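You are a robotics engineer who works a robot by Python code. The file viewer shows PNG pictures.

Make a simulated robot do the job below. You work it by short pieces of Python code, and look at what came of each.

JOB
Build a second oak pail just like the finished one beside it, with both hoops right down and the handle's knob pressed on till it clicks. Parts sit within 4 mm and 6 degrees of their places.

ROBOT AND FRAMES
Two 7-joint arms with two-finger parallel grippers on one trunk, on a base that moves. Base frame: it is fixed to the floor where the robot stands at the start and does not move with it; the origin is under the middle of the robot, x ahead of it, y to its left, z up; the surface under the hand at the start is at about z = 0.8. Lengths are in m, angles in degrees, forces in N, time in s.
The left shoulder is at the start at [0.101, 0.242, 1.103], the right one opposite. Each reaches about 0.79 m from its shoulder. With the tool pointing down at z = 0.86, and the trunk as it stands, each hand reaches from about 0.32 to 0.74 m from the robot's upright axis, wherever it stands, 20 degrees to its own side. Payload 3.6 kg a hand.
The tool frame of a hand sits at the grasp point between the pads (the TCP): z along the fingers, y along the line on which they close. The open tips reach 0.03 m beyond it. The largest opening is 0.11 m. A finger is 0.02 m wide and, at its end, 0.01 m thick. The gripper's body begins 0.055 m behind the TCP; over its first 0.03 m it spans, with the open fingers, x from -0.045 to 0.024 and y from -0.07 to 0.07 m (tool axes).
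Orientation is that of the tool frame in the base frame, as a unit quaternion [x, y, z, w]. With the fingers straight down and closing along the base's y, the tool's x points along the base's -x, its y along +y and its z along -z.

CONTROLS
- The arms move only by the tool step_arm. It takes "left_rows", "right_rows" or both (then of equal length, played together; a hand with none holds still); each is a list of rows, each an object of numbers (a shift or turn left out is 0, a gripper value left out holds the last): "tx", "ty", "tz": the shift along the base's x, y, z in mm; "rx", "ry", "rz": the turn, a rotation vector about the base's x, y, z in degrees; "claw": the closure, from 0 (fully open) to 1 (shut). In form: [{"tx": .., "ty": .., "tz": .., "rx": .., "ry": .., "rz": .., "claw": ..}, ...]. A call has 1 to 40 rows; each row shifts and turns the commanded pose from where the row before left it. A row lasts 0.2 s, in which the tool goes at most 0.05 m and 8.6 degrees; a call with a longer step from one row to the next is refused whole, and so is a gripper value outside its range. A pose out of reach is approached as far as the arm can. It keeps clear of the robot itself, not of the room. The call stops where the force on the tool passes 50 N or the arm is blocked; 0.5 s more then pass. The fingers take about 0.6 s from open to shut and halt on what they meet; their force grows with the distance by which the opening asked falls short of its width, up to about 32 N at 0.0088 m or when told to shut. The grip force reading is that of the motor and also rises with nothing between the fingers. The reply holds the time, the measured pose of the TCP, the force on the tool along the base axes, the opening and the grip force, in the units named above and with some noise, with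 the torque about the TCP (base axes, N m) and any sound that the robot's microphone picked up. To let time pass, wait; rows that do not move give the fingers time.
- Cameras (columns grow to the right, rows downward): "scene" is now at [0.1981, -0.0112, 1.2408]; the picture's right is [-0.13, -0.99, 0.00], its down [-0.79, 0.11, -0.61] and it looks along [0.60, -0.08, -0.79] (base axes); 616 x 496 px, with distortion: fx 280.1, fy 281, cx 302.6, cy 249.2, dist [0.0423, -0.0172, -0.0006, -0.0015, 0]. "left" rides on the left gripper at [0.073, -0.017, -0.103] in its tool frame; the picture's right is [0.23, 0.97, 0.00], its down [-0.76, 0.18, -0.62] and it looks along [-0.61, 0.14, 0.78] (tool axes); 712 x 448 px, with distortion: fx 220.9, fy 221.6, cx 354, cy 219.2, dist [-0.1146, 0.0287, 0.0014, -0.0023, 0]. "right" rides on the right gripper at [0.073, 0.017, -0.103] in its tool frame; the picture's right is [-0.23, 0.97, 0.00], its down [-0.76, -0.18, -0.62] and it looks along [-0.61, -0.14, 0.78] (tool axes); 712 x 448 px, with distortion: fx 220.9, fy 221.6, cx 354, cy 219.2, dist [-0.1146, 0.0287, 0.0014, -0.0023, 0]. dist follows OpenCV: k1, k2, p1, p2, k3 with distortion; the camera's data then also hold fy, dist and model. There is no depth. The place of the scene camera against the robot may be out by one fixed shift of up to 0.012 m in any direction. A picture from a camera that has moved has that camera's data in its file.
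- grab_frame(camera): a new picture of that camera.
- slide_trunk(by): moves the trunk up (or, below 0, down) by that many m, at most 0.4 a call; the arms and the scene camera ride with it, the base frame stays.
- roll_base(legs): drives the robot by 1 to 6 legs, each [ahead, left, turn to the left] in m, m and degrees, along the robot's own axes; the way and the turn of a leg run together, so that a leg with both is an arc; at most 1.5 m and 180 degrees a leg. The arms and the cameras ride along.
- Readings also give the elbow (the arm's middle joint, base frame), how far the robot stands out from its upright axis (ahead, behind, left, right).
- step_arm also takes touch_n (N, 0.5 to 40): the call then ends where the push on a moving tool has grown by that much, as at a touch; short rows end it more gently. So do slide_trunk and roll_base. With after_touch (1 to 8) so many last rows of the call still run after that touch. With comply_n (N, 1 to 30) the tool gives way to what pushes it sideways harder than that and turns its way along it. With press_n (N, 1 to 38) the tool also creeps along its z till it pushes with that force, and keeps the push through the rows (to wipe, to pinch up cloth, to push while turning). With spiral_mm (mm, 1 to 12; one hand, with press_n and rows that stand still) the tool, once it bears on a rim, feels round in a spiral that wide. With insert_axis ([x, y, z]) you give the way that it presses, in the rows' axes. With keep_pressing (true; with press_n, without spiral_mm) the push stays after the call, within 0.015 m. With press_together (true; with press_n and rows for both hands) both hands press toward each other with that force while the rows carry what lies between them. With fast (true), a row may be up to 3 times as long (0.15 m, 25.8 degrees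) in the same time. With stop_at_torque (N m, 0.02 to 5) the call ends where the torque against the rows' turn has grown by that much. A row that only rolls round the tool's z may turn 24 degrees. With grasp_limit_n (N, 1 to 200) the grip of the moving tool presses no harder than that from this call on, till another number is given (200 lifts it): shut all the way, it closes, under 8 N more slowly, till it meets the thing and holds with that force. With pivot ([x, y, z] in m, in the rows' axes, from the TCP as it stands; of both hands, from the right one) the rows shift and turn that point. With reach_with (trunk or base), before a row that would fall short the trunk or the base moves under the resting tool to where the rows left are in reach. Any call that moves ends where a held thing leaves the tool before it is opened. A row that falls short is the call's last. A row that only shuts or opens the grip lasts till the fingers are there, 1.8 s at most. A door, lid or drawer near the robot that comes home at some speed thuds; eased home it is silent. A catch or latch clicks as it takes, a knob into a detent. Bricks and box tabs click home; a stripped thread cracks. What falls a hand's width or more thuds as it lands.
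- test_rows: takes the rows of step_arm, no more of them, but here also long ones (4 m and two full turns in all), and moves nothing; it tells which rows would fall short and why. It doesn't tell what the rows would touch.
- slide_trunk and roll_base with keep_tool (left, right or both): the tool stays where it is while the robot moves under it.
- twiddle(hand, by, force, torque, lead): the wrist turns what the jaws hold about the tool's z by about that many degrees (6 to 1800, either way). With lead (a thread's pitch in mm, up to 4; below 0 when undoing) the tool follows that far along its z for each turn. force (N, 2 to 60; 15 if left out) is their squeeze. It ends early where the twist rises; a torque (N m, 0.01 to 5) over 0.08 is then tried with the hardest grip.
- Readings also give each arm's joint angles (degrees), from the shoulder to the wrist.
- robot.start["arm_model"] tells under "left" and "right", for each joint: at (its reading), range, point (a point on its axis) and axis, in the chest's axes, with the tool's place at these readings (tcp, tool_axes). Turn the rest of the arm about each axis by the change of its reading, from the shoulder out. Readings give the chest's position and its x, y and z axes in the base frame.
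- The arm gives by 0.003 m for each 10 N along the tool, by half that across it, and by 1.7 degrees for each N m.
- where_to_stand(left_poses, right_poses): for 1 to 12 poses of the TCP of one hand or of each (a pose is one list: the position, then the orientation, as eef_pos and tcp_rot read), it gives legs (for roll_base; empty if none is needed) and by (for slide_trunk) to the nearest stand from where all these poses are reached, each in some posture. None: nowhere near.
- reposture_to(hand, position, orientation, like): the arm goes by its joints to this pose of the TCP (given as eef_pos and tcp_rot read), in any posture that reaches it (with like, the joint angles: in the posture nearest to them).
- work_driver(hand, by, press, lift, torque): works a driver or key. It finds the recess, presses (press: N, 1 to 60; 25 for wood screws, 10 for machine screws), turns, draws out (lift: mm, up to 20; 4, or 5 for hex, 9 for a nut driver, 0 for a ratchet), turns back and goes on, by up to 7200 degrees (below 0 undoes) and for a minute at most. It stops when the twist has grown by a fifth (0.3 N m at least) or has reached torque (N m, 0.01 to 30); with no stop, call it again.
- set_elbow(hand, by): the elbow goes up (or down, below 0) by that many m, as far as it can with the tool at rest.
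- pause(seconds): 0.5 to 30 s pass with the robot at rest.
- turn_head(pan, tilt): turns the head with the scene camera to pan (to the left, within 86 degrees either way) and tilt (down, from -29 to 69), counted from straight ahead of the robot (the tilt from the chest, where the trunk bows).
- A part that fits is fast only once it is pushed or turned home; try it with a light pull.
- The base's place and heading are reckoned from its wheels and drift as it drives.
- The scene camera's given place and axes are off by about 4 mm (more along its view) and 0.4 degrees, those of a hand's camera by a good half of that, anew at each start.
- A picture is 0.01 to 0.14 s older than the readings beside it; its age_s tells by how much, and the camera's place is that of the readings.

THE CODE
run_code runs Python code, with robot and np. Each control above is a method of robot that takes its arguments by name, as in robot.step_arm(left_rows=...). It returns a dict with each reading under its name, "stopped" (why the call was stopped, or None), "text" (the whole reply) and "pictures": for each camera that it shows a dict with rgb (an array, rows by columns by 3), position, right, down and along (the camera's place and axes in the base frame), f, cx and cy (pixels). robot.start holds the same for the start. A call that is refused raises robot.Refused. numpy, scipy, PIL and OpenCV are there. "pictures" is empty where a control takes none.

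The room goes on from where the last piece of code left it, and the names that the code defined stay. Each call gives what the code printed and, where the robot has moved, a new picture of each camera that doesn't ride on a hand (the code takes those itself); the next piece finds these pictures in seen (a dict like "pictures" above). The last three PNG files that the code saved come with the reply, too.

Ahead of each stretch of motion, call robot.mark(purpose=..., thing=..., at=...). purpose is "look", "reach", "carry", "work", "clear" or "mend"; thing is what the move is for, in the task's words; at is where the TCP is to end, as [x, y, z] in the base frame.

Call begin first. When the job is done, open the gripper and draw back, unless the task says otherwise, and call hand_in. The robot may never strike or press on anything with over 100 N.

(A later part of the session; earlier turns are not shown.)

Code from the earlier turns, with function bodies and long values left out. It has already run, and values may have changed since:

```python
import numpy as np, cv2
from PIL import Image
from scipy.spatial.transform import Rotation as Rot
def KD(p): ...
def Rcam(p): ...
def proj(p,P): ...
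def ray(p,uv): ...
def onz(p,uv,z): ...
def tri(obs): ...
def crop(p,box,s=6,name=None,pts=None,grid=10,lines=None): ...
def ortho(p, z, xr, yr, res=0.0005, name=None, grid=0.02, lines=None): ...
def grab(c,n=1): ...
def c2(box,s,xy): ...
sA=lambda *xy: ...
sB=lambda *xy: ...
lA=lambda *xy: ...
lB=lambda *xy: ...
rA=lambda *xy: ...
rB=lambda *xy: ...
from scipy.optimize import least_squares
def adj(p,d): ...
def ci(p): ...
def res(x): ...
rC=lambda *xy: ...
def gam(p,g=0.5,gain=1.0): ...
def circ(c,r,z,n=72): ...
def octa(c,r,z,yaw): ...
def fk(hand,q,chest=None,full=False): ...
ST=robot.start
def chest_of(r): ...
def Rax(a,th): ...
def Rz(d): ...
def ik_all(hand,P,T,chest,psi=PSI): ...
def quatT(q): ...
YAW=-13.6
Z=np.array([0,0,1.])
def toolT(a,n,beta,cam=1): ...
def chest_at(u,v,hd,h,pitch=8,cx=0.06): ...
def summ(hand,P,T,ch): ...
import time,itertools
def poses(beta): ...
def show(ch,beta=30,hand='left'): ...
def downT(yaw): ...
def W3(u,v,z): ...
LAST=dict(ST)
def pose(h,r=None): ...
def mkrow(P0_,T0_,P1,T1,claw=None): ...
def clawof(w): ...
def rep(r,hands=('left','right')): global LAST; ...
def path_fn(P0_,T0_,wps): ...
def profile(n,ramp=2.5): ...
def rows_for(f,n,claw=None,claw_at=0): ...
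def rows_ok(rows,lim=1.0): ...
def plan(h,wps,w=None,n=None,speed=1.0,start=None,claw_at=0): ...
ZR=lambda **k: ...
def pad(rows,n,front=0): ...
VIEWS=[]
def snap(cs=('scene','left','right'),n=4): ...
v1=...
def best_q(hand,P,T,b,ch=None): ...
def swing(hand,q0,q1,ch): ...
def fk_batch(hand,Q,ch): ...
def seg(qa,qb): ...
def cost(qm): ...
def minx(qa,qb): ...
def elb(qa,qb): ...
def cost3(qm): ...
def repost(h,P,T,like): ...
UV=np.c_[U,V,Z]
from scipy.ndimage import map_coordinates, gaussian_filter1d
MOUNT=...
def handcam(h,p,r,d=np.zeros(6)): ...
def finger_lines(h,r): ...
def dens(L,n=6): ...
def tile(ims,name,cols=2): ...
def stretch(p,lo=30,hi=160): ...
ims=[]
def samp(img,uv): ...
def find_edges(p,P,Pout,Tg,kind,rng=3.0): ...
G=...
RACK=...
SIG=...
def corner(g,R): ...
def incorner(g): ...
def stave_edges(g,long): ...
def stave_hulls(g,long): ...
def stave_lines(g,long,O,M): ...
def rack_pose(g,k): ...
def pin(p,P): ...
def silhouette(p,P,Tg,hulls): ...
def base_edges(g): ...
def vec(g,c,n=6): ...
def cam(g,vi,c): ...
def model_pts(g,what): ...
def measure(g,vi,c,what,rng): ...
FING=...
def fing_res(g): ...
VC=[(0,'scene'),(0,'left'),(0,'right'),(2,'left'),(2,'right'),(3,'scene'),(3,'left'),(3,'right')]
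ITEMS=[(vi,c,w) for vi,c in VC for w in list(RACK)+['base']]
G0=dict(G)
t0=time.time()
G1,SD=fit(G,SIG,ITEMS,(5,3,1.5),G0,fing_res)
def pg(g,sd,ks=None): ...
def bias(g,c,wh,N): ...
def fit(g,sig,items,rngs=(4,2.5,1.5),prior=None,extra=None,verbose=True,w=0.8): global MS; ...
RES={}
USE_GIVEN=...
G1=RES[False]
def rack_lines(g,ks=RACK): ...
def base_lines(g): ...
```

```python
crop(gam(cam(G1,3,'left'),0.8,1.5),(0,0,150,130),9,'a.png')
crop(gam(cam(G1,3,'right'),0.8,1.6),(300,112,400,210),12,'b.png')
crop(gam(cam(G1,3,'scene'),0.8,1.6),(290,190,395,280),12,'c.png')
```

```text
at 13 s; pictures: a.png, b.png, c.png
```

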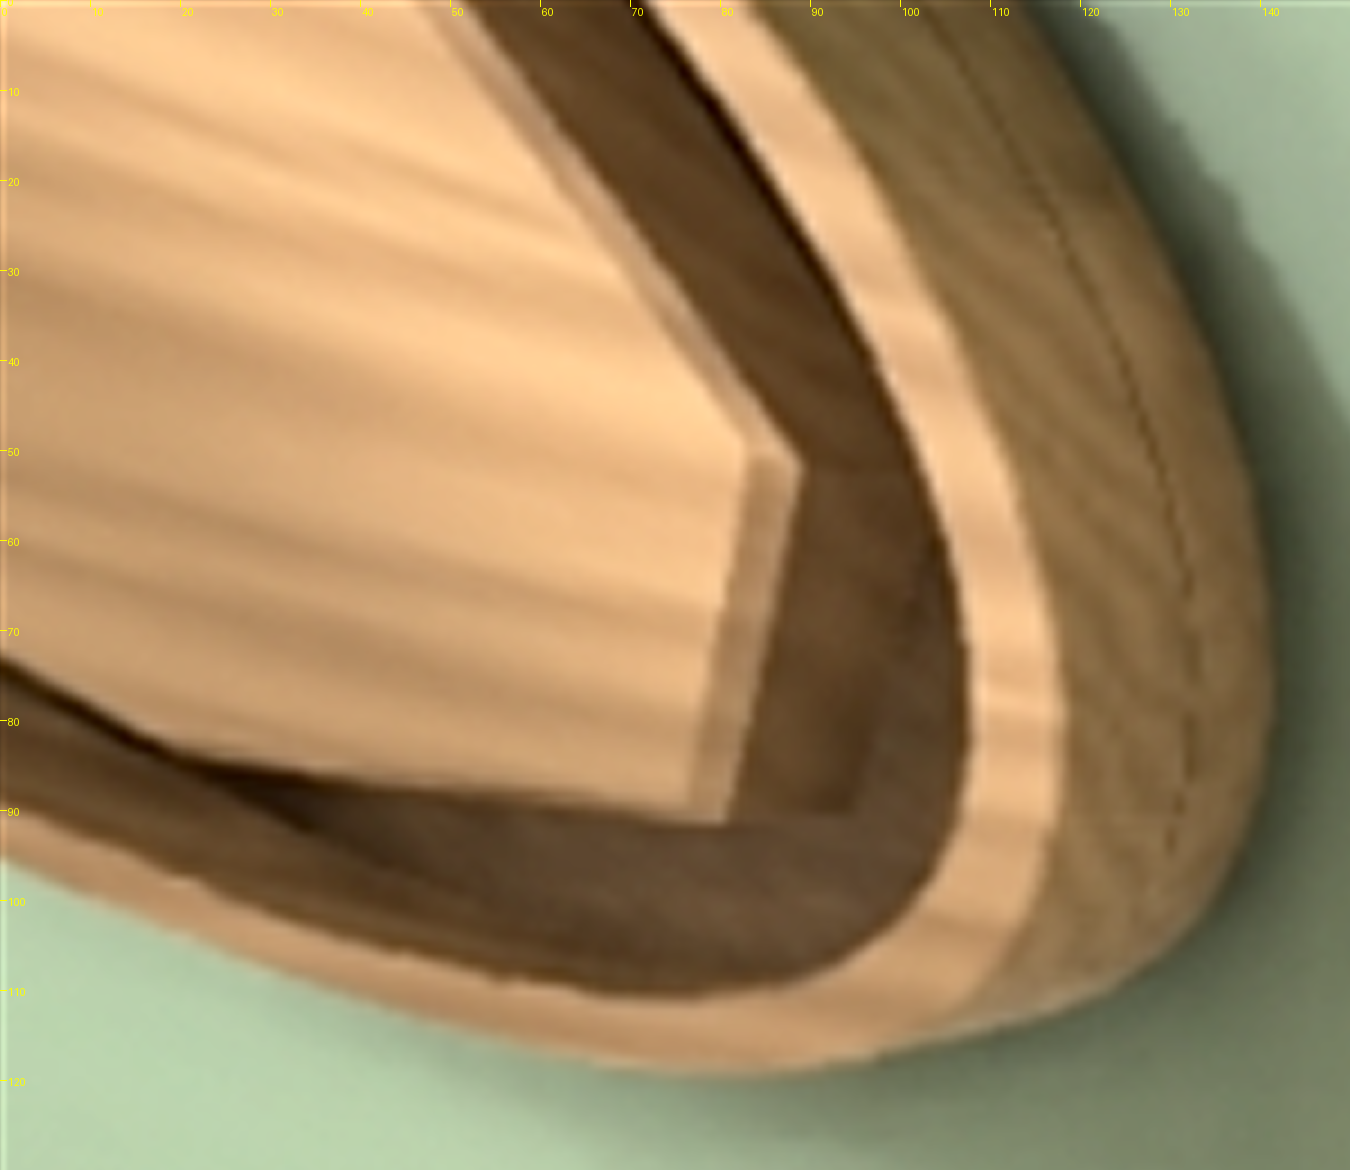

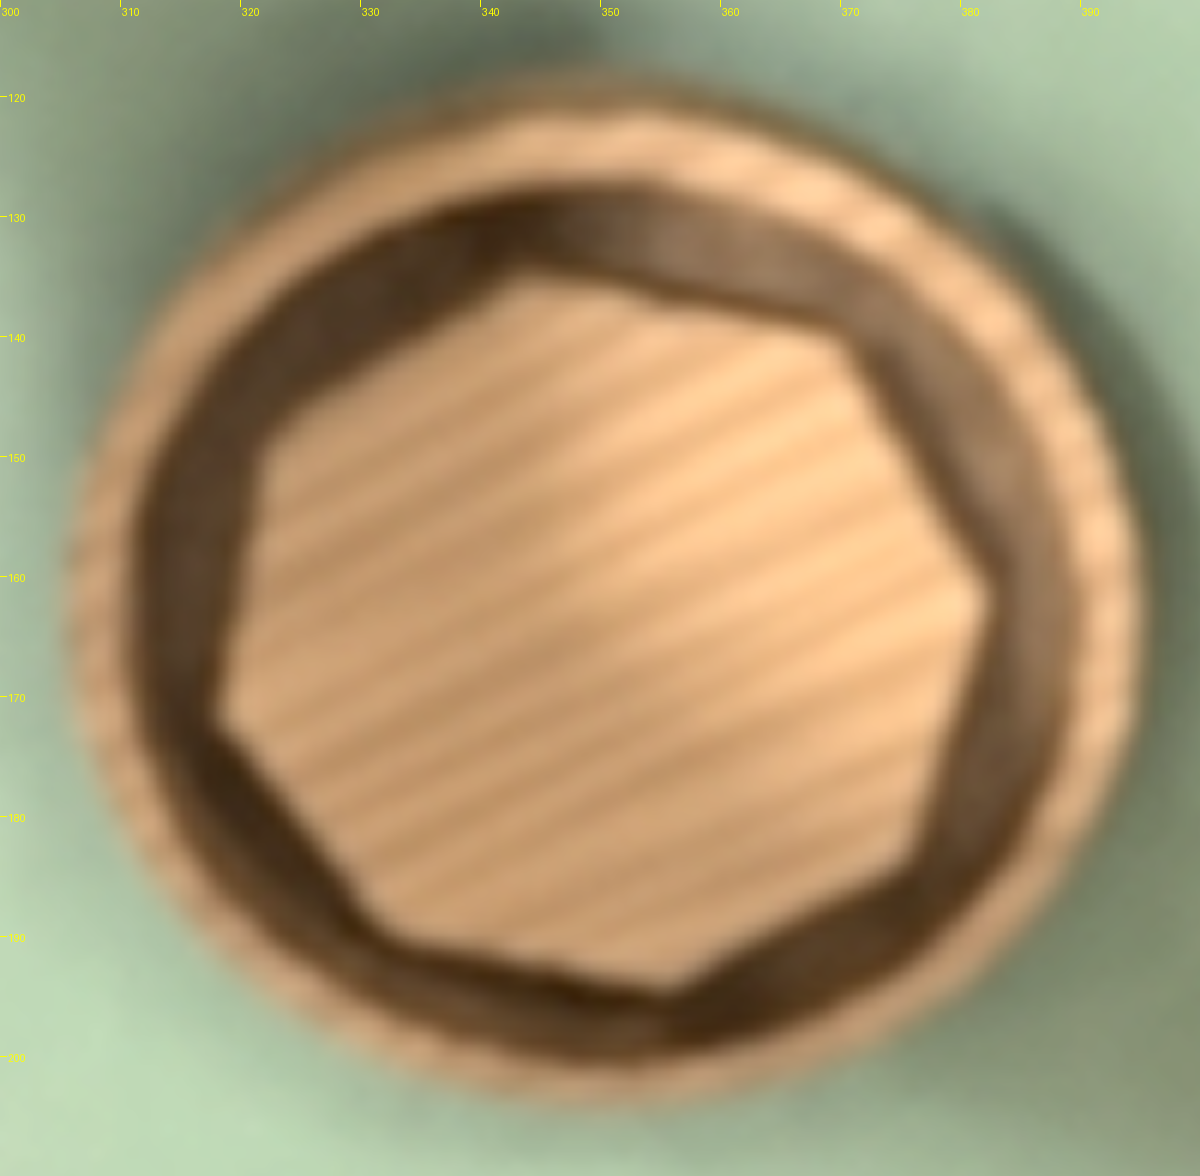

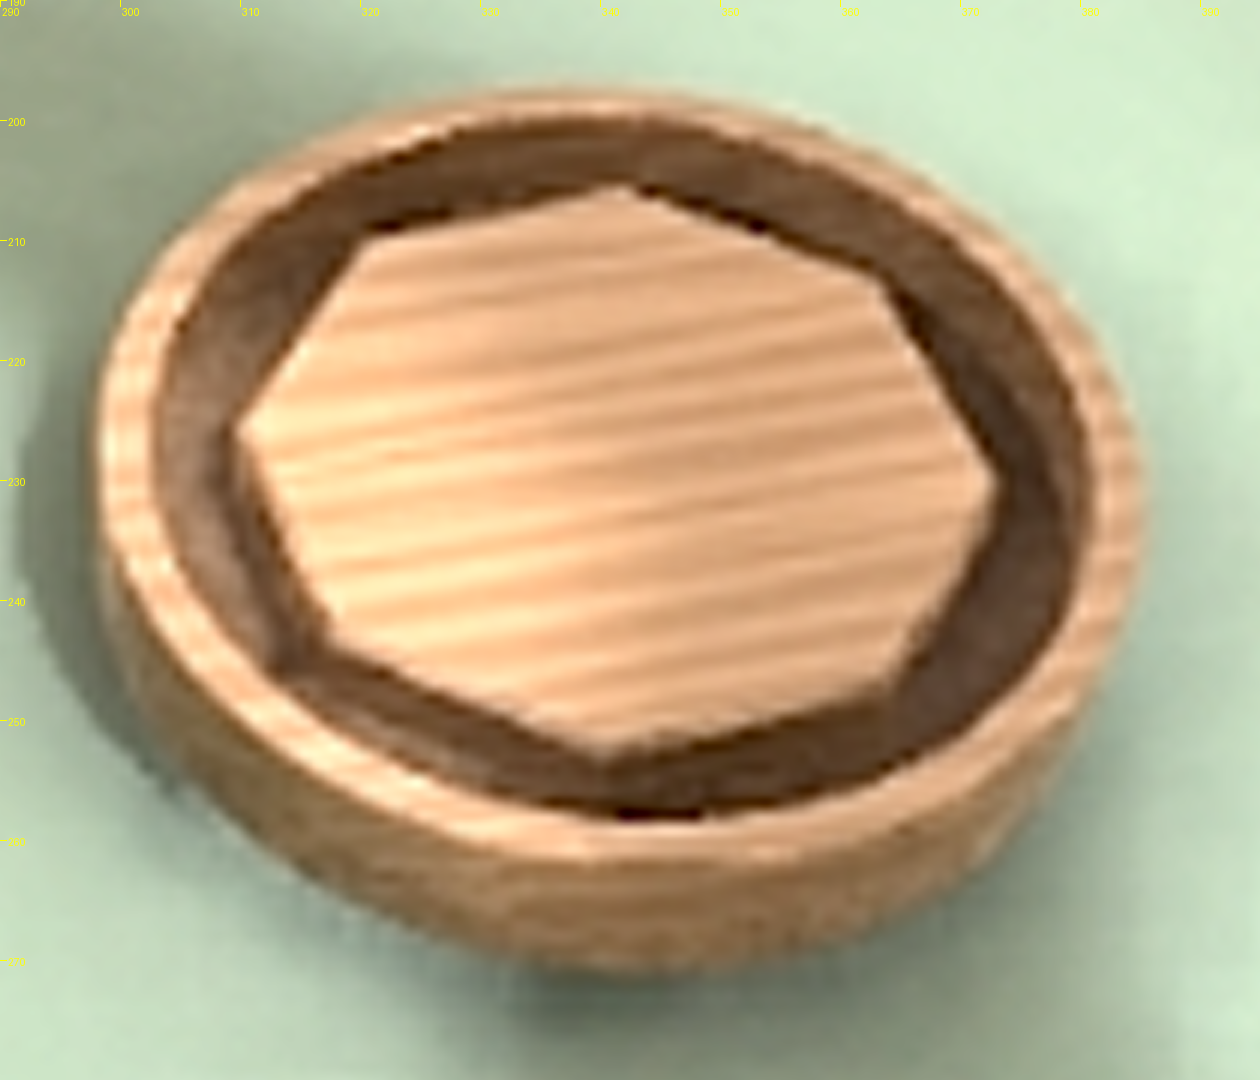

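```python
def base_edges(g):
    c=np.array([g['cx'],g['cy'],0]); P=[];T=[];O=[]
    a=np.repeat(g['cyaw']+np.arange(8)*np.pi/4,7); s=np.tile(np.linspace(-.018,.018,7),8); n=np.c_[np.cos(a),np.sin(a),0*a]; t=np.c_[-n[:,1],n[:,0],0*a]
    for Ap,z in ((g['Ap']-g['ch'],g['zb']),(g['Ap'],g['zb']-g['chz'])): P.append(c+n*Ap+t*s[:,None]+Z*z);T.append(t);O.append(n)
    a=np.linspace(0,2*np.pi,56,endpoint=False); n=np.c_[np.cos(a),np.sin(a),0*a]; t=np.c_[-n[:,1],n[:,0],0*a]
    for R,z,sg in ((g['Rin'],g['zb'],-1),(g['Rout'],g['zb'],1),(g['Rout'],g['zt'],1)): P.append(c+n*R+Z*z);T.append(t);O.append(sg*n)
    return np.vstack(P),np.vstack(T),np.vstack(O)
OCC={}
def hidden(p,P,hulls,mg=3):
    m=np.zeros(len(P),bool); Q=pin(p,P)
    for H in hulls:
        Hh=cv2.convexHull(pin(p,H)); m|=np.array([cv2.pointPolygonTest(Hh,(float(x),float(y)),True)>-mg for x,y in Q])
    return m
def finger_hulls(h,r):
    P,T=pose(h,r); w=r[h+'_grip_width']/2+0.0015
    return [P+np.array([[x,s*(w+y),z] for x in(-.0105,.0105) for y,z in((0,.03),(.009,.03),(0,-.055),(.016,-.055),(.016,0.002))])@T.T for s in(1,-1)]+[P+np.array([[x,y,z] for x in(-.045,.022) for y in(-.068,.068) for z in(-.055,-.075)])@T.T]
def measure(g,vi,c,what,rng):
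    p=cam(g,vi,c); occ=OCC.get((vi,c),[])+(finger_hulls(c,VIEWS[vi]['r']) if c!='scene' else [])
    if what=='base':
        P,T,O=base_edges(g); ok1,uv1,n1=find_edges(p,P[:168],P[:168]+O[:168]*.001,T[:168],'ld',rng); ok2,uv2,n2=find_edges(p,P[168:],P[168:]+O[168:]*.001,T[168:],'wg',rng)
        d=p['position']-P; d/=np.linalg.norm(d,axis=1,keepdims=True); face=(d*O).sum(1); cv=(face[:56]+d[:56,2])/np.sqrt(2)
        ok1[:56]&=cv<0; ok1[56:112]&=cv>0; ok2&=np.r_[face[168:224]<0,face[224:]>0]
        return np.r_[ok1,ok2]&~hidden(p,P,occ),np.r_[uv1,uv2],np.r_[n1,n2]
    lg=what in('b1','b3'); O,M=rack_pose(g,what); P,T=stave_edges(g,lg); P=O+P@M.T; T=T@M.T
    m,Po=silhouette(p,P,T,[O+H@M.T for H in stave_hulls(g,lg)]); ok,uv,n=find_edges(p,P,Po,T,'wg',rng); return ok&m&~hidden(p,P,occ),uv,n
def bias(g,c,wh,N):
    b=np.full(N,g.get('bw'+c,0.))
    if wh=='base': b[:168]=g.get('bl'+c,0.)
    return b
for g in (G0,G1): g.update(Ap=0.0605,ch=0.0028,chz=0.0028,gap=0.001,Ri=0.0615,R0=0.0765,R1=.0735,R2=.0705,h1=0.056,h2=0.101)
SIG.update(ch=.0007,chz=.0007,Ri=.002,gap=.0002)
for USE_GIVEN in (True,False):
    g,sd=fit(G1,SIG,ITEMS,(2.5,1.5),G0,None if USE_GIVEN else fing_res); pg(g,sd); RES[USE_GIVEN]=g
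G1=RES[False]
p=cam(G1,3,'left'); a=G1['cyaw']+np.radians(22.5); q=np.array([G1['cx'],G1['cy']])+G1['Ap']/np.cos(np.pi/8)*np.array([np.cos(a),np.sin(a)])
print([(z,proj(p,[*q,z])[0].round(1)) for z in (0.826,0.812,0.81,0.808)])
```

```text
cost 112.2 {(0, 'scene'): (495, 0.21), (0, 'left'): (345, 0.2), (0, 'right'): (233, 0.33), (2, 'left'): (211, 0.18), (2, 'right'): (334, 0.36), (3, 'scene'): (470, 0.22), (3, 'left'): (223, 0.3), (3, 'right'): (294, 0.41)}
R0 77.7±0.4; R1 74.8±0.4; R2 71.8±0.4; gap 0.9±0.2; Ls 135.0±0.3; Ll 185.9±0.5; zr 815.1±1.6; cx 620.3±1.3; cy -280.5±1.3; cyaw -86.7±9.0; zb 831.0±1.5; Ap 58.1±0.2; Rin 77.4±0.2; Rout 85.4±0.2; zt 802.7±1.6; padg 1.1±1.0; padx 9.8±0.4; padz 30.0±0.4; f1u 561.6±1.4; f1v 204.7±1.4; f1a -7.0±3.3; f2u 562.3±1.4; f2v 290.2±1.4; f2a -7.7±3.4; f3u 562.7±1.4; f3v 375.7±1.5; f3a -7.7±3.9; f4u 563.4±1.4; f4v 462.0±1.6; f4a -2.4±7.2; b1u 806.3±1.3; b1v 202.0±1.3; b1a -10.5±2.4; b2u 806.9±1.3; b2v 287.9±1.4; b2a -8.0±5.4; b3u 807.6±1.4; b3v 373.7±1.4; b3a -6.6±2.9; b4u 808.4±1.4; b4v 458.5±1.6; b4a -13.4±7.5; left0 4.3±1.4; left1 3.0±1.4; left2 -1.9±1.5; left3 -0.6±1.0; left4 -1.9±0.8; left5 1.6±0.8; right0 2.1±1.4; right1 -1.6±1.4; right2 1.3±1.5; right3 3.7±0.9; right4 -0.9±1.4; right5 -3.5±0.9; scene0 -1.2±1.5; scene1 3.3±1.6; scene2 5.1±1.6; scene3 -3.3±0.9; scene4 -0.4±1.2; scene5 6.1±1.1; odo0 -0.2±0.4; odo1 -3.0±0.4; odo2 -7.4±0.6; bwscene 87.6±78.2; blscene -5.3±102.5; bwleft 242.9±92.1; blleft 86.3±142.2; bwright 202.8±83.9; blright 238.6±106.1; ch 2.9±0.5; chz 3.5±0.3; Ri 64.4±0.6
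cost 133.9 {(0, 'scene'): (488, 0.34), (0, 'left'): (318, 0.17), (0, 'right'): (229, 0.29), (2, 'left'): (197, 0.19), (2, 'right'): (316, 0.39), (3, 'scene'): (466, 0.28), (3, 'left'): (224, 0.24), (3, 'right'): (296, 0.32)}
R0 77.5±0.4; R1 74.8±0.4; R2 71.7±0.4; gap 1.0±0.2; Ls 134.4±0.3; Ll 185.0±0.5; zr 817.1±0.9; cx 624.2±0.4; cy -281.4±0.3; cyaw -86.6±9.5; zb 829.1±0.7; Ap 58.3±0.2; Rin 77.5±0.2; Rout 85.7±0.2; zt 800.7±0.8; padg 1.6±0.2; padx 9.8±0.1; padz 30.0±0.4; f1u 563.7±0.4; f1v 203.9±0.3; f1a -8.0±3.2; f2u 564.5±0.4; f2v 289.0±0.3; f2a -8.2±3.3; f3u 565.2±0.4; f3v 374.1±0.4; f3a -7.8±3.8; f4u 565.7±0.4; f4v 459.3±0.7; f4a -6.2±7.1; b1u 806.9±0.5; b1v 202.0±0.3; b1a -7.8±2.1; b2u 807.9±0.5; b2v 287.1±0.4; b2a -6.6±4.8; b3u 808.5±0.6; b3v 372.6±0.4; b3a -3.3±3.0; b4u 809.2±0.5; b4v 457.0±0.8; b4a -11.1±8.1; left0 0.8±0.3; left1 1.5±0.2; left2 -1.9±0.6; left3 -0.7±0.8; left4 1.3±0.7; left5 1.0±0.7; right0 -1.9±0.3; right1 -2.8±0.2; right2 1.0±0.6; right3 0.8±0.6; right4 -0.2±0.8; right5 -5.3±0.6; scene0 1.4±0.6; scene1 3.6±0.7; scene2 4.4±0.8; scene3 -2.3±0.9; scene4 -1.6±1.2; scene5 5.0±1.0; odo0 -0.3±0.2; odo1 -3.0±0.2; odo2 -9.1±0.6; bwscene 46.5±81.2; blscene -47.7±106.2; bwleft 118.3±95.7; blleft 77.6±144.2; bwright 178.7±85.5; blright 169.9±111.1; ch 2.9±0.5; chz 3.4±0.3; Ri 63.9±0.6
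[(0.826, array([79.7, 91.7])), (0.812, array([94.1, 90.6])), (0.81, array([96. , 90.5])), (0.808, array([97.8, 90.3]))]
at 13 s; pictures: none, as the robot has not moved
```

```python
USE_GIVEN=True
for h in ('left','right'):
    for i in range(3): SIG[f'm{h}{i}']=0.0003
def fing_res(g):
    r=[]
    for h,w,uv in FING:
        p=handcam(h,VIEWS[0][h],ST,vec(g,h)+vec(g,'m'+h)); P,T=pose(h,ST); y=w/2+g['padg']
        r.append((proj(p,P+np.array([[sx*g['padx'],sy*y,g['padz']] for sy in(-1,1) for sx in(1,-1)])@T.T)-uv).ravel()/0.3)
    return np.concatenate(r)
G0.update(Ri=0.060); SIG['Ri']=0.0005; SIG['gap']=0.0005
G1,SD=fit(G1,SIG,ITEMS,(1.5,1.5),G0,fing_res); pg(G1,SD)
def tcp_err(h,v):
    P,T=pose(h,v['r']); return v[h]['position']-T@(MOUNT[h][0]+vec(G1,'m'+h,3))-P
for v in VIEWS: print(tcp_err('left',v)*1000,tcp_err('right',v)*1000)
print(onz(cam(G1,3,'left'),[(310,176),(310,184.5)],0.816)@UV, onz(cam(G1,3,'left'),[(370,168),(380,131)],0.826)@UV)
HG=0.040   # left grasp height above the stave's foot
def left_grasp(k):
    O,M=rack_pose(G1,k); return O+M@np.array([0.026,0,HG]), toolT(M[:,2],M[:,0],90,-1)
AZ=85; NH=Rz(YAW+AZ)[:,0]; MH=np.c_[NH,np.cross(Z,NH),Z]; OH=W3(0.57,0.04,0.885)
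PLH,TLH=OH+MH@np.array([0.026,0,HG]),toolT(Z,NH,90,-1)
Pg,Tg=left_grasp('b1'); print(Pg@UV)
def chain(h,ps):
    P,T=pose(h); rows=[]
    for a,b in ps: rows.append(mkrow(P,T,a,b)); P,T=a,b
    return rows
print(robot.test_rows(left_rows=chain('left',[(Pg+0.04*Z,Tg),(Pg,Tg),(Pg+0.04*Z,Tg),(PLH,TLH)]))['text'])
ch=chest_of(LAST); print(summ('left',Pg,Tg,ch)); print(summ('left',PLH,TLH,ch))
for k in RACK:
    a,b=left_grasp(k); print(k,robot.test_rows(left_rows=chain('left',[(Pg+0.04*Z,Tg),(PLH,TLH),(a+0.04*Z,b),(a,b),(a+0.04*Z,b),(PLH,TLH)]))['text'])
```

```text
cost 128.0 {(0, 'scene'): (493, 0.21), (0, 'left'): (344, 0.22), (0, 'right'): (210, 0.34), (2, 'left'): (201, 0.2), (2, 'right'): (314, 0.38), (3, 'scene'): (468, 0.21), (3, 'left'): (200, 0.31), (3, 'right'): (292, 0.4)}
R0 75.6±0.5; R1 72.8±0.5; R2 69.8±0.5; gap -0.4±0.4; Ls 134.6±0.3; Ll 185.2±0.5; zr 813.6±0.9; cx 623.3±0.4; cy -282.4±0.4; cyaw -87.5±10.6; zb 830.9±0.8; Ap 57.8±0.3; Rin 77.5±0.3; Rout 85.3±0.2; zt 802.9±1.0; padg 1.4±0.3; padx 9.7±0.1; padz 30.0±0.4; f1u 564.8±0.5; f1v 203.2±0.4; f1a -5.0±3.3; f2u 565.4±0.5; f2v 288.6±0.4; f2a -6.6±3.4; f3u 565.9±0.5; f3v 374.0±0.5; f3a -7.1±3.8; f4u 566.5±0.5; f4v 460.3±0.8; f4a -0.7±7.2; b1u 809.4±0.6; b1v 200.7±0.4; b1a -9.7±2.4; b2u 810.2±0.5; b2v 286.5±0.6; b2a -7.2±5.7; b3u 810.7±0.6; b3v 372.3±0.5; b3a -5.3±2.9; b4u 811.5±0.6; b4v 456.9±0.8; b4a -14.4±7.7; left0 0.9±0.4; left1 1.6±0.3; left2 -1.1±0.8; left3 -0.7±0.8; left4 -2.4±0.8; left5 1.2±0.7; right0 -2.1±0.5; right1 -2.3±0.3; right2 1.6±0.7; right3 3.9±0.8; right4 0.0±1.1; right5 -4.0±0.6; scene0 2.2±0.7; scene1 2.1±0.7; scene2 4.1±0.9; scene3 -3.8±0.9; scene4 -1.1±1.2; scene5 6.8±0.9; odo0 -0.6±0.2; odo1 -4.0±0.2; odo2 -6.9±0.6; bwscene 94.3±83.0; blscene 86.3±122.4; bwleft 296.5±95.8; blleft 138.7±153.5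; bwright 218.9±89.7; blright 324.9±126.5; ch 2.9±0.5; chz 3.3±0.3; Ri 61.1±0.4; mleft0 -0.1±0.3; mleft1 -0.0±0.3; mleft2 0.2±0.3; mright0 -0.1±0.3; mright1 -0.0±0.3; mright2 -0.1±0.3
[-2.0517 -0.7909  1.0644] [1.8054 0.711  1.0577]
[ 0.2141  0.655  -0.5356] [1.699  0.711  1.0121]
[ 0.1424  0.6091 -0.6813] [ 1.0379 -0.0773 -0.3955]
[-0.0791 -0.7691  0.9805] [ 0.937  -1.0465  0.0862]
[[0.7841 0.1557 0.816 ]
 [0.7969 0.157  0.816 ]] [[0.7516 0.2279 0.826 ]
 [0.7052 0.2273 0.826 ]]
[0.7694 0.2011 0.8396]
every row is in reach
 | m22 psi16[-36,28] [ 71   2 -16  54 140 142 137]             | m39 psi56[-36,140] [  81   17  -54   54   98 -123   70]    
 | m39 psi24[-20,124] [ 30  19 -15 105 -99  90 -90]            | m29 psi28[-12,128] [ 31  21 -18 105 135 -86 140]           
f1 every row is in reach
f2 every row is in reach
f3 every row is in reach
f4 every row is in reach
b1 every row is in reach
b2 every row is in reach
b3 every row is in reach
b4 every row is in reach
at 13 s; pictures: scene
```

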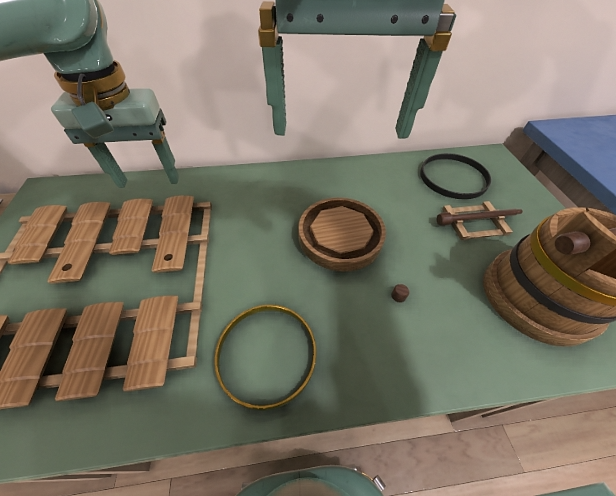

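```python
NG=0.028
def left_grasp(k):
    O,M=rack_pose(G1,k); R=Rz(YAW-0.43); a=-R[:,0]; M=np.c_[Z,np.cross(a,Z),a]
    return O+M@np.array([NG,0,HG]), toolT(M[:,2],M[:,0],90,-1)
PLH=OH+MH@np.array([NG,0,HG])
Pg,Tg=left_grasp('b1')
rows=plan('left',[(Pg+0.045*Z,Tg),(Pg,Tg)],w=0.067,speed=0.6)
robot.mark(purpose='reach',thing='long stave',at=list(Pg))
r=rep(robot.step_arm(left_rows=rows),('left',))
v4=snap(('left',))
crop(cam(G1,4,'left'),(150,0,600,290),3,'a.png',lines=rack_lines(G1,['b1','b2']),grid=20); print(tcp_err('left',v4)*1000, (pose('left')[0]-Pg)*1000)
```

```text
t 14.7 stopped: None
left P [0.7959 0.0149 0.841 ] uv [0.7701 0.2016] F [0.8, -0.2, -0.7] Tq [-0.01, 0.0, -0.02] w 0.0668 gf 0.1 q [100.1, 21.0, -99.3, 54.6, 122.7, -95.8, 62.4]
  left joints allow a turn about the tool's z of : [240.0, -130.0]
[-2.1105 -1.6566 -0.6326] [ 0.7994  0.4327 -0.6226]
at 15 s; pictures: scene, a.png
```

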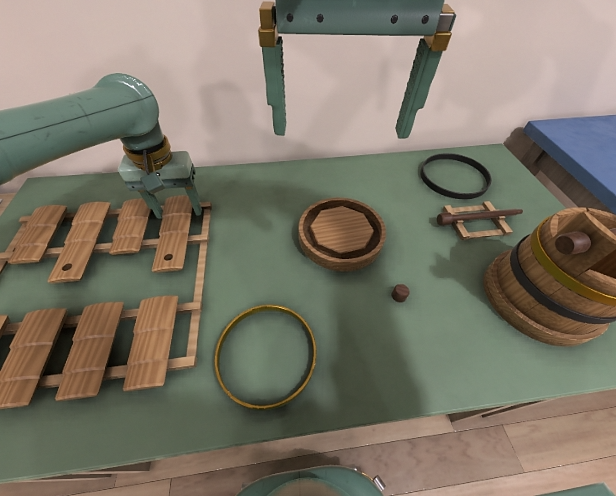

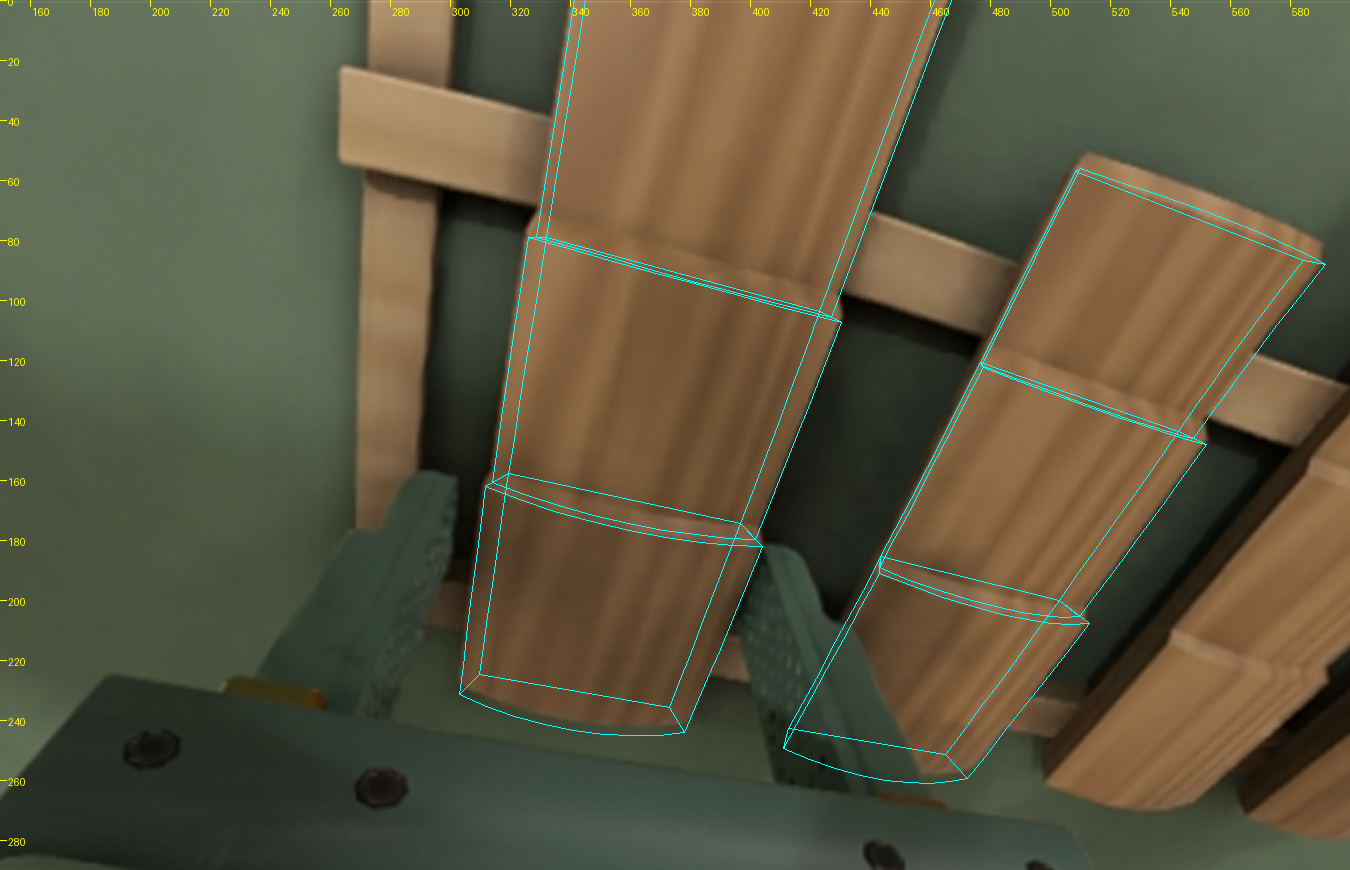

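```python
r=rep(robot.step_arm(left_rows=[ZR(claw=1)]),('left',))
if 0.052<r['left_grip_width']<0.060:
    v5=snap(('left',))
    rows=plan('left',[(Pg+0.035*Z,Tg),(PLH,TLH)]); print(len(rows))
    robot.mark(purpose='carry',thing='long stave',at=list(PLH))
    r=rep(robot.step_arm(left_rows=rows))
    v6=snap()
    def held_left(r): 
        P,T=pose('left',r); M=T@TLH.T@MH; return P-M@np.array([NG,0,HG]),M
    O,M=held_left(r)
    crop(cam(G1,6,'left'),(0,0,712,290),2,'a.png',lines=stave_lines(G1,True,O,M),grid=20)
    crop(cam(G1,6,'right'),(0,0,712,290),2,'b.png',lines=stave_lines(G1,True,O,M),grid=20)
    crop(cam(G1,6,'scene'),(100,60,400,300),4,'c.png',lines=stave_lines(G1,True,O,M),grid=20); print(tcp_err('left',v6)*1000,tcp_err('right',v6)*1000)
```

```text
t 15.8 stopped: None
left P [0.7946 0.0133 0.8426] uv [0.7692 0.1998] F [-0.3, -0.5, 0.4] Tq [0.01, -0.05, 0.01] w 0.0572 gf 31.9 q [100.1, 21.1, -99.3, 54.9, 122.7, -95.8, 62.6]
  left_mean force : [-0.08, 0.16, 0.15]
  right_mean force : [-0.12, 0.15, 0.06]
  left joints allow a turn about the tool's z of : [240.0, -130.0]
17
t 19.8 stopped: None
left P [ 0.5715 -0.0678  0.9255] uv [0.5714 0.0685] F [-0.3, 0.3, -0.3] Tq [-0.01, -0.03, 0.01] w 0.0572 gf 31.5 q [43.5, 40.3, -42.5, 105.3, 148.6, -61.5, 118.9]
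right P [ 0.5388 -0.2045  1.1202] uv [ 0.5718 -0.0721] F [-0.2, 0.4, 0.2] Tq [-0.01, 0.05, 0.01] w 0.1101 gf 0.0 q [127.4, 24.0, -82.1, 96.2, -113.5, 131.7, -141.2]
  left joints allow a turn about the tool's z of : [300.0, -70.0]
[-0.0651 -0.559   0.9545] [ 0.937  -1.0465 -0.0138]
at 20 s; pictures: scene, a.png, b.png, c.png
```

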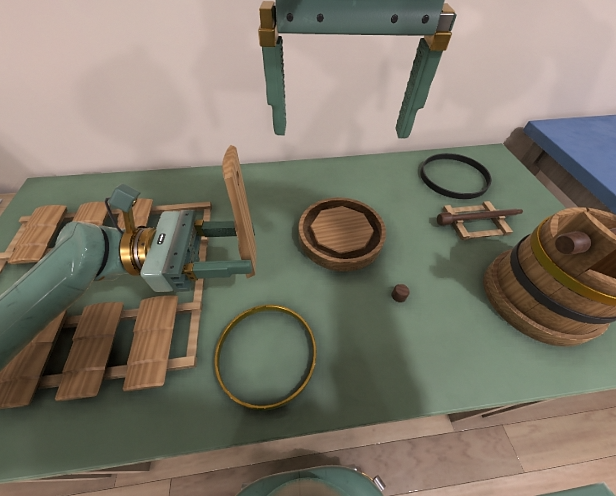

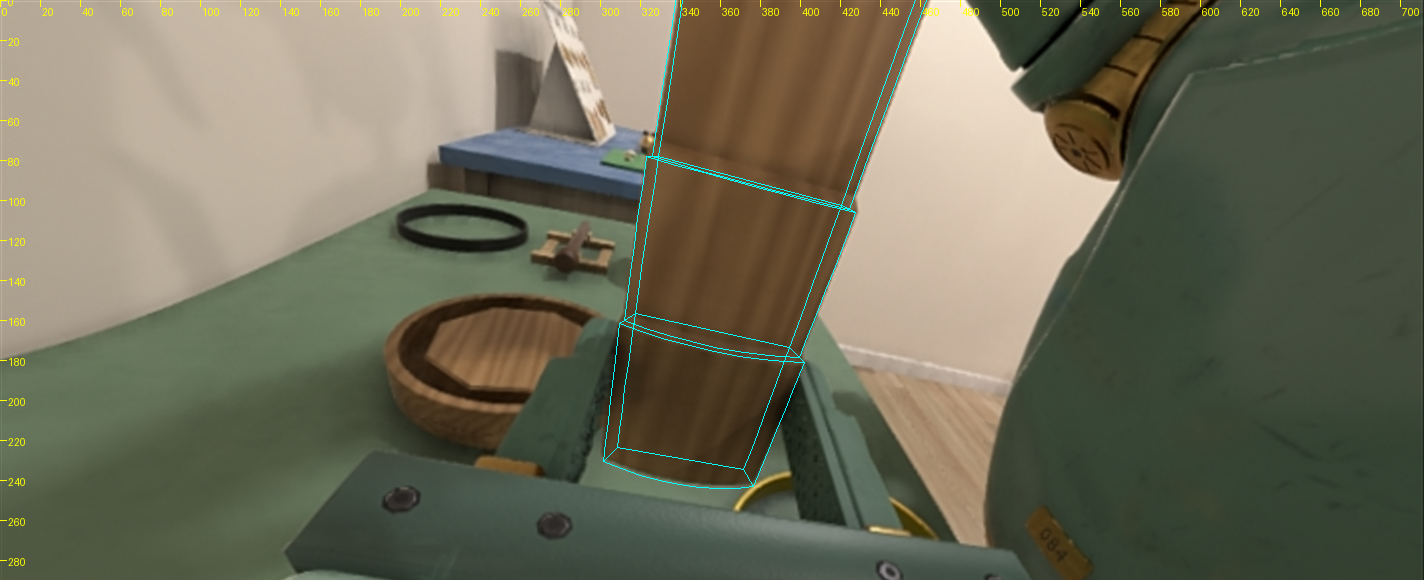

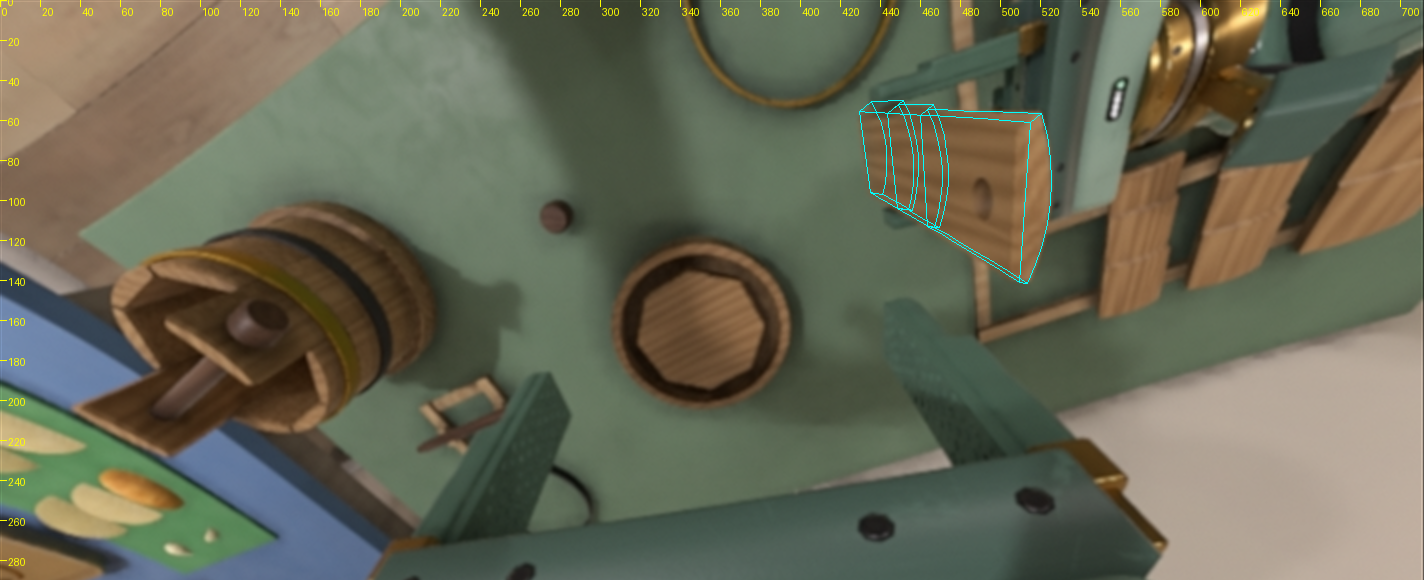

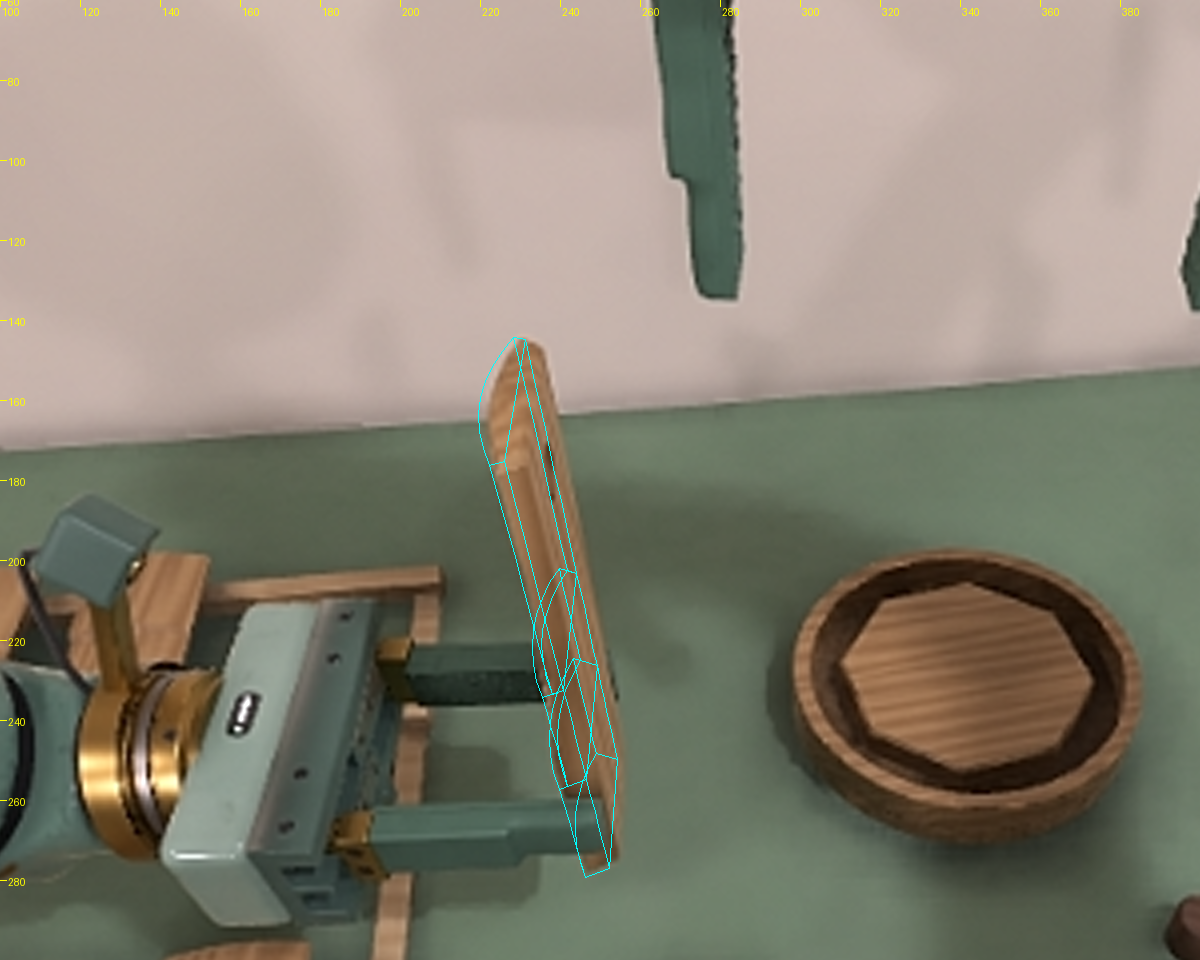

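```python
def find_edges(p,P,Pout,Tg,kind,rng=3.0):
    img=p['rgb'].astype(float); a=proj(p,P); t=proj(p,P+Tg*0.001)-a; t/=np.linalg.norm(t,axis=1,keepdims=True)+1e-12
    n=np.c_[t[:,1],-t[:,0]]; n*=np.sign(((proj(p,Pout)-a)*n).sum(1))[:,None]
    s=np.arange(-rng-2.5,rng+2.51,0.25); pr=sum(samp(img,a[:,None]+s[None,:,None]*n[:,None]+k*t[:,None]) for k in (-1,0,1))/3
    R_,G_,B_=pr[...,0],pr[...,1],pr[...,2]
    f={'wg':R_-G_,'ld':R_+G_,'dl':-(R_+G_),'wa':R_-0.55*G_-0.6*B_}[kind]
    g=-gaussian_filter1d(f,2.0,axis=1,order=1)*4; g2=np.where(np.abs(s)<=rng,g,-1e9); i=g2.argmax(1); k=np.arange(len(P))
    y0,y1,y2=g[k,i-1],g[k,i],g[k,i+1]; off=s[i]+0.25*np.clip(0.5*(y0-y2)/(y0-2*y1+y2-1e-9),-1,1)
    H,W=img.shape[:2]; ok=(a[:,0]>6)&(a[:,0]<W-6)&(a[:,1]>6)&(a[:,1]<H-6)&(np.abs(s[i])<rng-0.1)
    c=(P-p['position'])@Rcam(p).T; ok&=np.hypot(c[:,0],c[:,1])/np.maximum(c[:,2],1e-6)<1.7
    ci_,co=pr[k,i-9],pr[k,i+9]
    if kind=='wg': ok&=(ci_[:,0]>1.15*ci_[:,1])&(co[:,0]<1.02*co[:,1])&(y1>4)
    elif kind=='wa': ok&=(ci_[:,0]>1.15*ci_[:,1])&(ci_[:,0]>1.5*ci_[:,2])&(co[:,0]<1.35*co[:,2]+3)&(co[:,0]<1.19*co[:,1])&(y1>4)
    elif kind=='ld': ok&=(y1>12)&(ci_[:,0]>1.1*ci_[:,1])&(co[:,0]>1.1*co[:,1])
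    else: ok&=(y1>12)
    return ok,a+off[:,None]*n,n
OBJ={}   # name -> (long,O,M): a stave with a free pose, params name0..5 in its own axes
def spose(g,k):
    if k in RACK: return rack_pose(g,k)
    lg,O,M=OBJ[k]; d=vec(g,k); return O+M@d[:3],M@Rot.from_rotvec(d[3:]).as_matrix()
def slong(k): return k in('b1','b3') if k in RACK else OBJ[k][0]
def shulls(g,k):
    O,M=spose(g,k); return [O+H@M.T for H in stave_hulls(g,slong(k))]
def slines(g,k): return stave_lines(g,slong(k),*spose(g,k))
def model_pts(g,what):
    if what=='base': return base_edges(g)[0]
    O,M=spose(g,what); return O+stave_edges(g,slong(what))[0]@M.T
measure_old=measure
def measure(g,vi,c,what,rng):
    if what=='base' or what in RACK: return measure_old(g,vi,c,what,rng)
    p=cam(g,vi,c); O,M=spose(g,what); P,T=stave_edges(g,slong(what)); P=O+P@M.T; T=T@M.T
    m,Po=silhouette(p,P,T,shulls(g,what)); ok,uv,n=find_edges(p,P,Po,T,'wa',rng)
    occ=sum([finger_hulls(h,VIEWS[vi]['r'])[:3 if h==c else 2] for h in('left','right')],[])
    occ=[H for H in occ if (((H-p['position'])@Rcam(p).T)[:,2]>0.005).all()]
    return ok&m&~hidden(p,P,occ,2),uv,n
def psig(k,sp=.004,sr=2): return {f'{k}{i}':(sp if i<3 else np.radians(sr)) for i in range(6)}
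print('cam shift',(v5['left']['position']-v4['left']['position'])*1000,'eef shift',(pose('left',v5['r'])[0]-pose('left',v4['r'])[0])*1000)
for vi in (4,5):
    g,sd=fit(G1,psig(f'v{vi}left',.004,.05),[(vi,'left',w) for w in ('b2','b3','b4')],(7,4,2)); pg(g,sd)
OBJ['h1']=(True,)+held_left(v6['r'])
S2=dict(SIG); S2.update(psig('h1')); S2['Ri']=0.002; G0['Ri']=0.059; G0['gap']=0.0006; S2['gap']=0.0003
for vi,c in VC+[(4,'left'),(6,'left'),(6,'right')]:
    if c!='scene': S2.update(psig(f'v{vi}{c}',.0008,.08))
IT2=ITEMS+[(4,'left',w) for w in ('b1','b2','b3','b4')]+[(6,c,w) for c in('scene','left','right') for w in('h1','base')]
OCC[6,'left']=shulls(G1,'h1')
G2,SD=fit(G1,S2,IT2,(6,3,1.5),G0,fing_res,w=0.6); pg(G2,SD)
tile([crop(cam(G2,6,'right'),(410,30,540,160),5,lines=slines(G2,'h1')),crop(cam(G2,6,'scene'),(190,135,290,290),6,lines=slines(G2,'h1'))],'a.png')
```

```text
cam shift [1.3 0.2 1.6] eef shift [-1.3 -1.6  1.6]
cost 5.4 {(4, 'left'): (65, 0.45)}
v4left0 2.7±0.5; v4left1 -0.4±0.3; v4left2 0.9±0.4; v4left3 -0.3±0.8; v4left4 0.1±0.8; v4left5 -0.1±0.9
cost 5.9 {(5, 'left'): (67, 0.47)}
v5left0 0.9±0.6; v5left1 -1.3±0.3; v5left2 -1.4±0.4; v5left3 -0.2±0.8; v5left4 0.2±0.9; v5left5 -0.2±0.8
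cost 183.8 {(0, 'scene'): (489, 0.19), (0, 'left'): (330, 0.17), (0, 'right'): (218, 0.23), (2, 'left'): (200, 0.14), (2, 'right'): (314, 0.22), (3, 'scene'): (472, 0.21), (3, 'left'): (224, 0.22), (3, 'right'): (294, 0.29), (4, 'left'): (103, 0.36), (6, 'scene'): (197, 0.24), (6, 'left'): (123, 0.2), (6, 'right'): (198, 0.32)}
R0 76.9±0.4; R1 74.1±0.4; R2 71.1±0.4; gap 0.5±0.3; Ls 134.5±0.3; Ll 185.0±0.5; zr 815.2±0.8; cx 624.3±0.5; cy -282.4±0.5; cyaw -86.1±5.5; zb 830.0±0.7; Ap 58.0±0.2; Rin 77.4±0.2; Rout 85.4±0.2; zt 801.7±0.8; padg 1.1±0.2; padx 9.7±0.1; padz 29.9±0.4; f1u 565.1±0.5; f1v 203.2±0.5; f1a -7.9±2.5; f2u 565.7±0.6; f2v 288.2±0.6; f2a -7.9±2.6; f3u 566.3±0.6; f3v 373.3±0.7; f3a -7.5±2.9; f4u 566.9±0.7; f4v 458.7±0.9; f4a -3.1±5.4; b1u 808.6±0.7; b1v 200.8±0.5; b1a -9.2±1.5; b2u 809.4±0.7; b2v 286.0±0.6; b2a -7.8±2.8; b3u 809.8±0.8; b3v 371.1±0.7; b3a -6.5±2.3; b4u 810.4±0.8; b4v 455.8±1.0; b4a -10.5±5.6; left0 -0.0±0.5; left1 2.0±0.3; left2 -0.3±0.6; left3 0.6±1.0; left4 -1.2±1.3; left5 0.7±1.0; right0 -2.2±0.4; right1 -2.7±0.4; right2 2.3±0.6; right3 2.6±1.1; right4 -1.5±1.3; right5 -5.8±1.1; scene0 3.1±0.7; scene1 3.5±0.7; scene2 3.5±0.7; scene3 -4.3±0.8; scene4 -0.5±0.9; scene5 5.8±1.1; odo0 0.2±0.3; odo1 -4.6±0.3; odo2 -8.1±0.6; bwscene 36.5±49.5; blscene 24.4±71.3; bwleft 150.0±59.5; blleft 118.7±101.9; bwright 171.5±54.3; blright 256.0±74.4; ch 3.3±0.3; chz 3.5±0.2; Ri 63.3±0.5; mleft0 0.2±0.3; mleft1 -0.1±0.3; mleft2 0.2±0.3; mright0 -0.1±0.3; mright1 -0.0±0.3; mright2 -0.1±0.3; h10 -1.5±0.5; h11 -1.0±0.5; h12 -0.5±0.7; h13 -10.1±2.3; h14 -7.8±2.6; h15 -8.4±9.5; v0left0 0.3±0.5; v0left1 0.8±0.5; v0left2 -0.0±0.5; v0left3 0.6±0.9; v0left4 0.5±1.1; v0left5 -0.4±0.9; v0right0 -0.5±0.6; v0right1 -0.1±0.7; v0right2 -0.6±0.6; v0right3 0.3±1.0; v0right4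 0.4±1.1; v0right5 -0.7±0.9; v2left0 -1.2±0.5; v2left1 -0.0±0.5; v2left2 0.4±0.5; v2left3 -0.3±1.1; v2left4 0.5±1.2; v2left5 -0.2±1.0; v2right0 -0.5±0.5; v2right1 0.9±0.5; v2right2 -0.4±0.5; v2right3 0.7±1.0; v2right4 0.7±1.1; v2right5 0.3±0.9; v3left0 -0.4±0.5; v3left1 0.5±0.4; v3left2 0.2±0.4; v3left3 -0.2±1.0; v3left4 0.4±1.2; v3left5 1.2±0.9; v3right0 0.1±0.5; v3right1 -0.1±0.5; v3right2 -0.1±0.5; v3right3 -1.2±1.0; v3right4 0.2±1.1; v3right5 0.4±0.9; v4left0 1.4±0.5; v4left1 -0.1±0.4; v4left2 1.8±0.5; v4left3 0.2±1.0; v4left4 -1.1±1.2; v4left5 -0.3±1.1; v6left0 -0.2±0.6; v6left1 -1.4±0.6; v6left2 -1.4±0.6; v6left3 1.5±1.2; v6left4 0.2±1.3; v6left5 0.7±1.3; v6right0 -0.0±0.5; v6right1 -0.7±0.5; v6right2 0.1±0.6; v6right3 0.5±1.1; v6right4 -0.5±1.2; v6right5 0.2±1.3
at 20 s; pictures: a.png
```

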